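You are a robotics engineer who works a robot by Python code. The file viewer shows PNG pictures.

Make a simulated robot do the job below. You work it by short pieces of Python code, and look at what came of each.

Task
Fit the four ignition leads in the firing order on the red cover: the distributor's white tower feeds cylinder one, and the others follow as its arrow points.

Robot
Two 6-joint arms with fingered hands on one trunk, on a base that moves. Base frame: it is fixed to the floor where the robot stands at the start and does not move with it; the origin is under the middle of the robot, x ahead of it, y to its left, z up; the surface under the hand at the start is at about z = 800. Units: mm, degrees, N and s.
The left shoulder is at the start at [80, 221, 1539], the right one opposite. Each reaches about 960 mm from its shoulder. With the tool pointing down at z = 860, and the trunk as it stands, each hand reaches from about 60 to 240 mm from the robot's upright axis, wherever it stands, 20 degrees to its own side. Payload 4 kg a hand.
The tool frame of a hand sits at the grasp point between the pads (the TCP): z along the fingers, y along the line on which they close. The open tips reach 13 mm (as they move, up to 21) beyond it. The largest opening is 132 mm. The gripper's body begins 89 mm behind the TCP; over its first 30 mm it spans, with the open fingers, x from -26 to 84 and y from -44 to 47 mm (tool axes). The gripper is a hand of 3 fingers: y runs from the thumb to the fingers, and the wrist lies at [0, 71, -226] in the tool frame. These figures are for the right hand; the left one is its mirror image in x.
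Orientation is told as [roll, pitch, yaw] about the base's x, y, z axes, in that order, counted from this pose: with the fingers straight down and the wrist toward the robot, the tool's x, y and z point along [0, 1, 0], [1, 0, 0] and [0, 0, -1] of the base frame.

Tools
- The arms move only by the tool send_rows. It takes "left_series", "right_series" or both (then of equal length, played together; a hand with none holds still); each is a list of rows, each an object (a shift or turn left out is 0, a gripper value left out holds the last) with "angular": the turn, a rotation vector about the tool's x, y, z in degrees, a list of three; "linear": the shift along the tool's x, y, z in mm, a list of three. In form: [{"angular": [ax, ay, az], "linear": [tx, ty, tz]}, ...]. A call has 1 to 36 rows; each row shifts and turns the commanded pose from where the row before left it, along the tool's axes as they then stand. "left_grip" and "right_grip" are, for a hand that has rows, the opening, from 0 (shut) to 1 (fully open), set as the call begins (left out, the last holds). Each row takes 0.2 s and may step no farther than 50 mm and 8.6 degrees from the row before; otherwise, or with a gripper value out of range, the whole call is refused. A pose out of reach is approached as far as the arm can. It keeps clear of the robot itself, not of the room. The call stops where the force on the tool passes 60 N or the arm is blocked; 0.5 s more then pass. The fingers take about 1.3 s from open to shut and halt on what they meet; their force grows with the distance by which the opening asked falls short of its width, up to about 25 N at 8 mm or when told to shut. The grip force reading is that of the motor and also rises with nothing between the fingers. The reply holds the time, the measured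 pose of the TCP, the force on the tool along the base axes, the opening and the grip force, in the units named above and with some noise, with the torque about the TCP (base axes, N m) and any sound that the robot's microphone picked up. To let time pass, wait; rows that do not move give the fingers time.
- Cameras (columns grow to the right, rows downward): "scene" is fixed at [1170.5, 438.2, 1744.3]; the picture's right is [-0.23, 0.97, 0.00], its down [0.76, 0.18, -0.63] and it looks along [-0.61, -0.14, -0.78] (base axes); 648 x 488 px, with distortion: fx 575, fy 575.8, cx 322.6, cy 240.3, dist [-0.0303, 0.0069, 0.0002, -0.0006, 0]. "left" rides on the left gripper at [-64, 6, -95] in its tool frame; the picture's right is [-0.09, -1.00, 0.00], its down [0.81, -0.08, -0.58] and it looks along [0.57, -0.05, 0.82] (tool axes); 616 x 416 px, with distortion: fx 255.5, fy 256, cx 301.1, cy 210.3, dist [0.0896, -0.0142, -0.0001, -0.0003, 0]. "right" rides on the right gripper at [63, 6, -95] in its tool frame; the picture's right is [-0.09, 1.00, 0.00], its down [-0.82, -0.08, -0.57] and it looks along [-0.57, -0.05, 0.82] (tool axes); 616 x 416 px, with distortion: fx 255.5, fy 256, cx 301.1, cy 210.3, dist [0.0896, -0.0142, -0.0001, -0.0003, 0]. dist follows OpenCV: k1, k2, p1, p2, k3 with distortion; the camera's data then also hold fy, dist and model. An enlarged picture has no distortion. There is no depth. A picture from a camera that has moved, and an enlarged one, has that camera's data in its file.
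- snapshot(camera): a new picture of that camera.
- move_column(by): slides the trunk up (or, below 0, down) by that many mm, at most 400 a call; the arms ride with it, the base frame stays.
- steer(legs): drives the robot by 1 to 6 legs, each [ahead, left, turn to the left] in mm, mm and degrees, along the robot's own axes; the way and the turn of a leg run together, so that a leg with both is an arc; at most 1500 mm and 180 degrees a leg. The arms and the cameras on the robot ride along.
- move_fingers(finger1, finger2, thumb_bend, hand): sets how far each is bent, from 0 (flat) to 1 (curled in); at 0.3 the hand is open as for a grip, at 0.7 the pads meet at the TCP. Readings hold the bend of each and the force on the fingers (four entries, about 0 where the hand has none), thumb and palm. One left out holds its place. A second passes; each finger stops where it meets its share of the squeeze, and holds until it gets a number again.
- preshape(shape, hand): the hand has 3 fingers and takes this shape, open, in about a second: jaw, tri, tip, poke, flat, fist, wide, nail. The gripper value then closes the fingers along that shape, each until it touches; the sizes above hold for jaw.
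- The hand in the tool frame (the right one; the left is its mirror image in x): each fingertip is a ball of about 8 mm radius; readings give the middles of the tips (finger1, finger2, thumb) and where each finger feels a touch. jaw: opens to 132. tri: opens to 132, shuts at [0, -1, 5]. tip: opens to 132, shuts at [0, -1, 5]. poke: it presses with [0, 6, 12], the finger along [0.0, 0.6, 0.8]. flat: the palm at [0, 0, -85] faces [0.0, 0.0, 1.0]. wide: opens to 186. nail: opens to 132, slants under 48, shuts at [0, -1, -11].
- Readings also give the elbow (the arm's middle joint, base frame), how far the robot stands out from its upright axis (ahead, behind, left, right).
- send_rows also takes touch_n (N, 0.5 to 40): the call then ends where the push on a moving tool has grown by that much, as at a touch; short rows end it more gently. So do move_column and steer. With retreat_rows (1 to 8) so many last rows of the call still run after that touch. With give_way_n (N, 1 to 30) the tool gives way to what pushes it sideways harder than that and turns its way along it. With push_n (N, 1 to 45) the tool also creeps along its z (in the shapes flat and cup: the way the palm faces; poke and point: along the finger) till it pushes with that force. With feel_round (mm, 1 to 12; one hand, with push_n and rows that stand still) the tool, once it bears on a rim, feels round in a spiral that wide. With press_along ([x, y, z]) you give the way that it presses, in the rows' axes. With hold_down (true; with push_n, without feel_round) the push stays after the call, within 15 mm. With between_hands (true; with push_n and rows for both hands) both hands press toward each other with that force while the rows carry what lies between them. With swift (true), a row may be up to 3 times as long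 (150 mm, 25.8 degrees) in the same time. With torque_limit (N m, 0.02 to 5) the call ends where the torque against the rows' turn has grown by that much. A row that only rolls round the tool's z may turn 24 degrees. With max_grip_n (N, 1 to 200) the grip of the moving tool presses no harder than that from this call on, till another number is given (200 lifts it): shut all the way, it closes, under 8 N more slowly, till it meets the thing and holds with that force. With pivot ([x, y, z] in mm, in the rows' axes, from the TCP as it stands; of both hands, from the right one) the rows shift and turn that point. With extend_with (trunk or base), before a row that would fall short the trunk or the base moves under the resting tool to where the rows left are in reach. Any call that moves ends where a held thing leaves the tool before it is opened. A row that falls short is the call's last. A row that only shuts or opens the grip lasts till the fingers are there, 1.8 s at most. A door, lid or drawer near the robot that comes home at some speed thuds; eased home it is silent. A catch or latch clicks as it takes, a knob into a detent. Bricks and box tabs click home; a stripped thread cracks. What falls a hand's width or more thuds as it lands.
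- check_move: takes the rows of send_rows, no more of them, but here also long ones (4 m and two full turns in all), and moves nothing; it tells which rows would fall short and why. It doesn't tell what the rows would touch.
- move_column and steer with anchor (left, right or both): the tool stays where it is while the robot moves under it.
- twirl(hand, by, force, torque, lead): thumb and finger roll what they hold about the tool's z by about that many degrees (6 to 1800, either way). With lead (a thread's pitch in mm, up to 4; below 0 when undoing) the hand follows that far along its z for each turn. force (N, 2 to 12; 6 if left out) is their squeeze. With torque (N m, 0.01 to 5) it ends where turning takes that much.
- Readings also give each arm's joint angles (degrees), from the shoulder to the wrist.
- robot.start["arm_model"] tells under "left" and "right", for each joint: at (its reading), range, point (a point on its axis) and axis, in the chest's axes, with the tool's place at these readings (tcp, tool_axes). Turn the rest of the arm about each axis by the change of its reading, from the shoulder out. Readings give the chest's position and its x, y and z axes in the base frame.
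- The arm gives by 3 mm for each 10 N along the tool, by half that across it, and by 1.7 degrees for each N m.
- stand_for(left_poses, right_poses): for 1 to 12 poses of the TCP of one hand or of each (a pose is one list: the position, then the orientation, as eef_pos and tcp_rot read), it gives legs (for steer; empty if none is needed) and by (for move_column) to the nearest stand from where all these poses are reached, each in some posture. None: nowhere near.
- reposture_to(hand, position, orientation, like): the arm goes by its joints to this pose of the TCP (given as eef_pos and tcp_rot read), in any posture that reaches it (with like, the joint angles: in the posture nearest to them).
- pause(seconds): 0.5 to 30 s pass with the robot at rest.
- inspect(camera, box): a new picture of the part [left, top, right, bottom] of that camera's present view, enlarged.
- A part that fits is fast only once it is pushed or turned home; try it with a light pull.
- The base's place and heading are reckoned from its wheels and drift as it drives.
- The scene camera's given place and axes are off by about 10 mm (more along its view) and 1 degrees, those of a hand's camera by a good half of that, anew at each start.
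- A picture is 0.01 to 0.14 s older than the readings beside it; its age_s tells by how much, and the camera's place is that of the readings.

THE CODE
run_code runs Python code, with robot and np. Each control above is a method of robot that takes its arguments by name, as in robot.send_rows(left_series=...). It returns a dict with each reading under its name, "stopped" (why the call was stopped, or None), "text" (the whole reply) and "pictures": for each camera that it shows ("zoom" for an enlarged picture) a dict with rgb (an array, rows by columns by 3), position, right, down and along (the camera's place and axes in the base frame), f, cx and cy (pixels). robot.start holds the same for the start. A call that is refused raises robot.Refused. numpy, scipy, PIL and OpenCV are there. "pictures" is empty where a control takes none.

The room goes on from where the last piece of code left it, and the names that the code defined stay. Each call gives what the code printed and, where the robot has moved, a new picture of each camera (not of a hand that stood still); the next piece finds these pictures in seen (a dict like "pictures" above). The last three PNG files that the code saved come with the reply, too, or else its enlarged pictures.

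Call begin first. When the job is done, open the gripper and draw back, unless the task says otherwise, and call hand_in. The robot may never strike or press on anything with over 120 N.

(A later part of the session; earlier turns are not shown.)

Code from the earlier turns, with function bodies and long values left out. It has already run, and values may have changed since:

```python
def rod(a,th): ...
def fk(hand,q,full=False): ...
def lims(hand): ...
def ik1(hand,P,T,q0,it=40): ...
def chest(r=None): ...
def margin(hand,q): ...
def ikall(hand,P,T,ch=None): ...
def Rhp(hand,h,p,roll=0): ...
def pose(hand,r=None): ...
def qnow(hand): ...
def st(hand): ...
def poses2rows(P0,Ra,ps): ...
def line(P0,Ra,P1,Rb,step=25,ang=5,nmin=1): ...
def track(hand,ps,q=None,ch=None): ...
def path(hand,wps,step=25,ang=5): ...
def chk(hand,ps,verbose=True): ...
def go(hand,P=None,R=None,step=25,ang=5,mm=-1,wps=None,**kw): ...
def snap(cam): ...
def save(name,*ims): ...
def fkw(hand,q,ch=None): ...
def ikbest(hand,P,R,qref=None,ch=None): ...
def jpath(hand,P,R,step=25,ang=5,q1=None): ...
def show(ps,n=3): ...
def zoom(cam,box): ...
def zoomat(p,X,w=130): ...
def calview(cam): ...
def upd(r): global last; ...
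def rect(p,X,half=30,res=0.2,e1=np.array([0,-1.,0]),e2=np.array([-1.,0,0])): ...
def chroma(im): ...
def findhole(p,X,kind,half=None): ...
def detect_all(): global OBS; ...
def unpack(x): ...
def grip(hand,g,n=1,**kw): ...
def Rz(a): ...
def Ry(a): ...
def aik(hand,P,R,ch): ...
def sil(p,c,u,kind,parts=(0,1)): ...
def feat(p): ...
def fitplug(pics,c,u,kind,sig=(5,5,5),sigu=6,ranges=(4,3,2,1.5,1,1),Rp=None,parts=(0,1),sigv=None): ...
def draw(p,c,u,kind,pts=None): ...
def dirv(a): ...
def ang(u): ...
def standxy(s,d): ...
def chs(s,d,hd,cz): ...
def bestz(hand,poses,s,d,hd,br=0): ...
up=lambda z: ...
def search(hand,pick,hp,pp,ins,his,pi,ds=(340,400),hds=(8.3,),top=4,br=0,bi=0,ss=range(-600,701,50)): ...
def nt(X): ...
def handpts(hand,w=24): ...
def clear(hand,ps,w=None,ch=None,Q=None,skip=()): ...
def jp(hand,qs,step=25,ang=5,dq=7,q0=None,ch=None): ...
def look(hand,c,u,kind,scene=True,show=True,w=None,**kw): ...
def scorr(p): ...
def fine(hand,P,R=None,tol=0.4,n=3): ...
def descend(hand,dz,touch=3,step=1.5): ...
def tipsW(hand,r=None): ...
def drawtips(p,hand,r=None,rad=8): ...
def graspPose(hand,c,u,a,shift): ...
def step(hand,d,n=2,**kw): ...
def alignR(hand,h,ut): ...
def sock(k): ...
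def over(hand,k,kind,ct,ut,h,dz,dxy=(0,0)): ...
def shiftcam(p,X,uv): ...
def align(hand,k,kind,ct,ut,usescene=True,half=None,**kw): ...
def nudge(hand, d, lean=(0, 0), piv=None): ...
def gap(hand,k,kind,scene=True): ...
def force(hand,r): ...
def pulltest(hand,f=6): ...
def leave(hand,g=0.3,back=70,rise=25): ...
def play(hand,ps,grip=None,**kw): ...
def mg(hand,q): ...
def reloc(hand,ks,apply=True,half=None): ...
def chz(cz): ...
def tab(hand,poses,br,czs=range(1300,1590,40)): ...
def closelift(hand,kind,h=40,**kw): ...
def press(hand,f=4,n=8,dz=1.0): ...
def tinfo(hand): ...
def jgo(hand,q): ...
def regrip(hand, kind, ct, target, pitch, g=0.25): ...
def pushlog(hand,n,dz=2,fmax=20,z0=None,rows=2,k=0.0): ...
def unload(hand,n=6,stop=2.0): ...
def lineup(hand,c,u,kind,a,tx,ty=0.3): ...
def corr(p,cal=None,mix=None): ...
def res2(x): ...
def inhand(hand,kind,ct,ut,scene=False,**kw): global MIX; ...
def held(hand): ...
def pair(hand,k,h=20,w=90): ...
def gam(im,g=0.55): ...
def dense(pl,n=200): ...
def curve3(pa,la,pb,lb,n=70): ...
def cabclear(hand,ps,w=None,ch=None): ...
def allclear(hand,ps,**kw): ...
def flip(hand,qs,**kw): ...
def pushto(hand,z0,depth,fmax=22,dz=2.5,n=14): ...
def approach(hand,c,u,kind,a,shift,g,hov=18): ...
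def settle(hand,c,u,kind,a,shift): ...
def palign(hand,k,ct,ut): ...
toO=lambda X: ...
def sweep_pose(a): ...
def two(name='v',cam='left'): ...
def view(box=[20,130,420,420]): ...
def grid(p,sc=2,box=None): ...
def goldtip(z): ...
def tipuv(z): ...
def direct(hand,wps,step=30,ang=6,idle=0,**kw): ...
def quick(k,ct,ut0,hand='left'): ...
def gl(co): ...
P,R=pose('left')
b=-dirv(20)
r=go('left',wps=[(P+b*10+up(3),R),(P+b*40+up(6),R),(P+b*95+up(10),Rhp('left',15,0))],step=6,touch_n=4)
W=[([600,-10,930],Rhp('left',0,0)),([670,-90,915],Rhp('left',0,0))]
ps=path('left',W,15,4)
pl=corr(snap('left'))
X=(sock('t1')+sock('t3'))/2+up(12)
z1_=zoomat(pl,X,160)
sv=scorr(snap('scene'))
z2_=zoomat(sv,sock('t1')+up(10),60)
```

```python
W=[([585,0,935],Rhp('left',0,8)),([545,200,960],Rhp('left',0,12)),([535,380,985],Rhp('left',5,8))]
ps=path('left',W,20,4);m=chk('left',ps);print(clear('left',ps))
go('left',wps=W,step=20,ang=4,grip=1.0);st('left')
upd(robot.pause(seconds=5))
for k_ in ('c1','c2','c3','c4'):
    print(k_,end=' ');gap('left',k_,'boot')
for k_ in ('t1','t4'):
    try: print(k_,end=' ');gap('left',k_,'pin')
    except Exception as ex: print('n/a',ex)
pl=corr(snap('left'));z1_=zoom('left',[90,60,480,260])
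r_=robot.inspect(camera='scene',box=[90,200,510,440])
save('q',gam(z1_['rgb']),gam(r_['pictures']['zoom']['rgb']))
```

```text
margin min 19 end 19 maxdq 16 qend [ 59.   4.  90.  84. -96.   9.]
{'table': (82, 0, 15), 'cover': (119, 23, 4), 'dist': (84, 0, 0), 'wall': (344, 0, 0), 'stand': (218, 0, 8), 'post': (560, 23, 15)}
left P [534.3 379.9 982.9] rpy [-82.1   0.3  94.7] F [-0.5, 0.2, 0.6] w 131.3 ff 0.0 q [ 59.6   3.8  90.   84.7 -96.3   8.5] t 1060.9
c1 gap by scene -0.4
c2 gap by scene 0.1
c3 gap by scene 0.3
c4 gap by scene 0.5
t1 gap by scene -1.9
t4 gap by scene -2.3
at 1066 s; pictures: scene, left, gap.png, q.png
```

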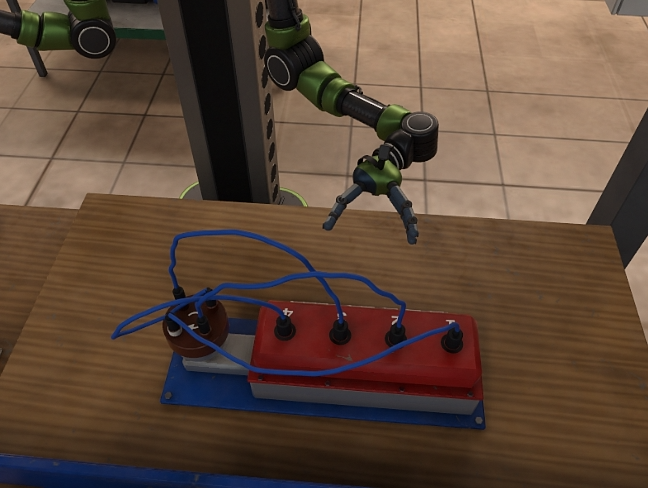

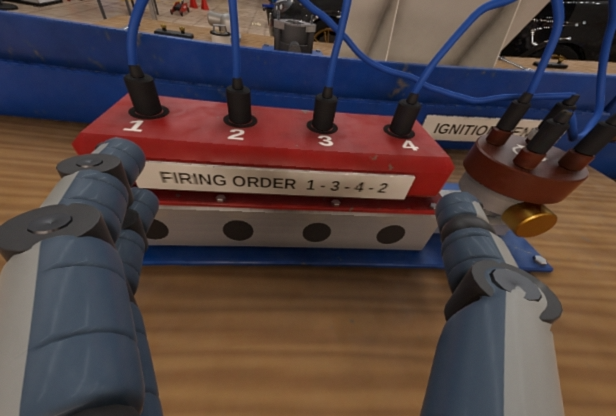

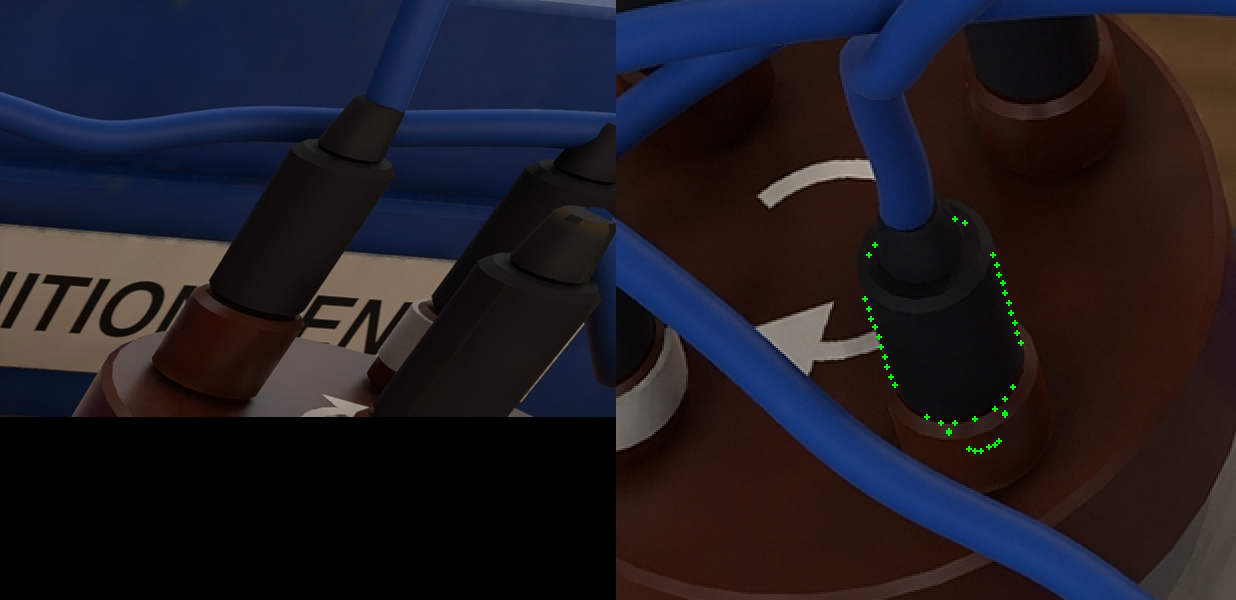

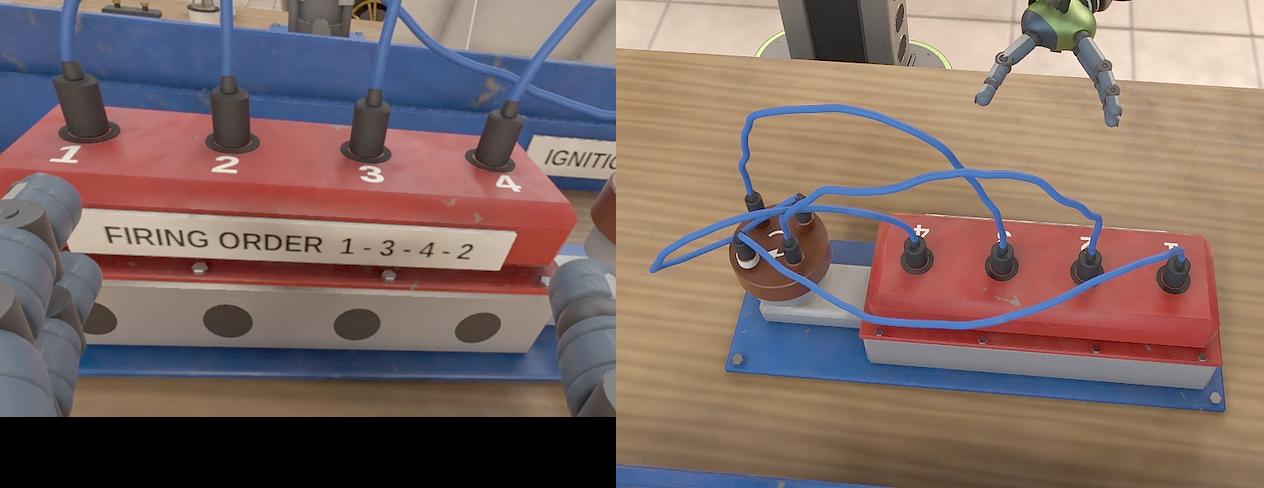

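```python
W=[([490,450,1020],Rhp('left',25,8)),([400,600,1090],Rhp('left',60,8))]
ps=path('left',W,20,4);m=chk('left',ps);print(clear('left',ps))
if m>=3: go('left',wps=W,step=20,ang=4,grip=1.0)
upd(robot.pause(seconds=3));st('left');st('right')
r_=robot.inspect(camera='scene',box=[90,200,510,440]);save('q',gam(r_['pictures']['zoom']['rgb']))
```

```text
margin min 21 end 37 maxdq 3 qend [ 70.   3. 110.  67. -58.  36.]
{'table': (165, 0, 15), 'cover': (129, 0, 4), 'dist': (207, 0, 8), 'wall': (369, 0, 0), 'stand': (614, 0, 8), 'post': (459, 15, 0)}
left P [ 398.9  597.2 1093.1] rpy [-81.9  -0.2 150. ] F [0.3, 0.6, 0.4] w 131.3 ff 0.0 q [ 70.6   2.  110.5  66.7 -58.1  36.5] t 1072.7
right P [ 490.2 -753.3 1208.4] rpy [  99.2    6.1 -139.7] F [0.2, -0.8, 0.1] w 131.5 ff 0.1 q [ 55.6  -4.7 125.3  74.6 -45.6  30.9] t 1072.7
at 1073 s; pictures: scene, left, q.png
```

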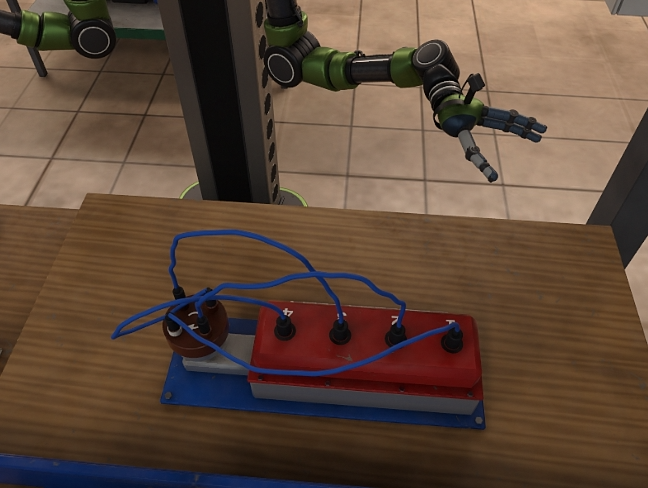

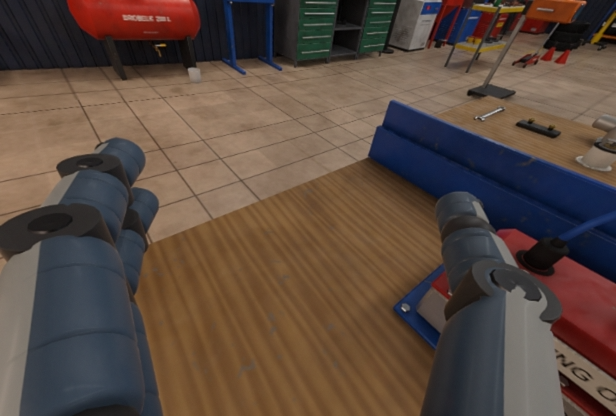

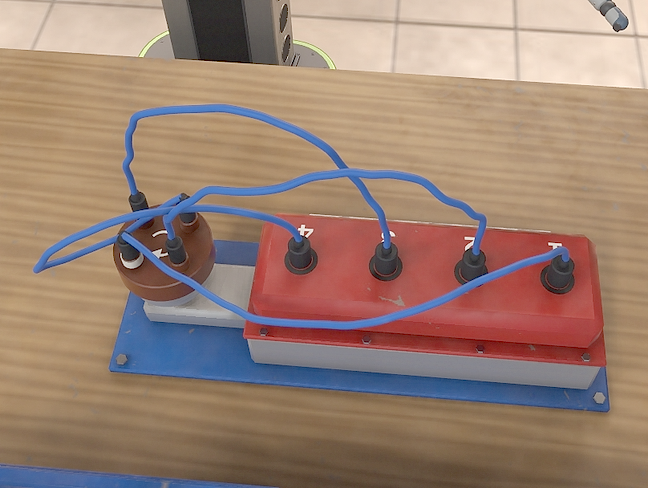

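Request:
hand_in()

```text
Handed in.
```

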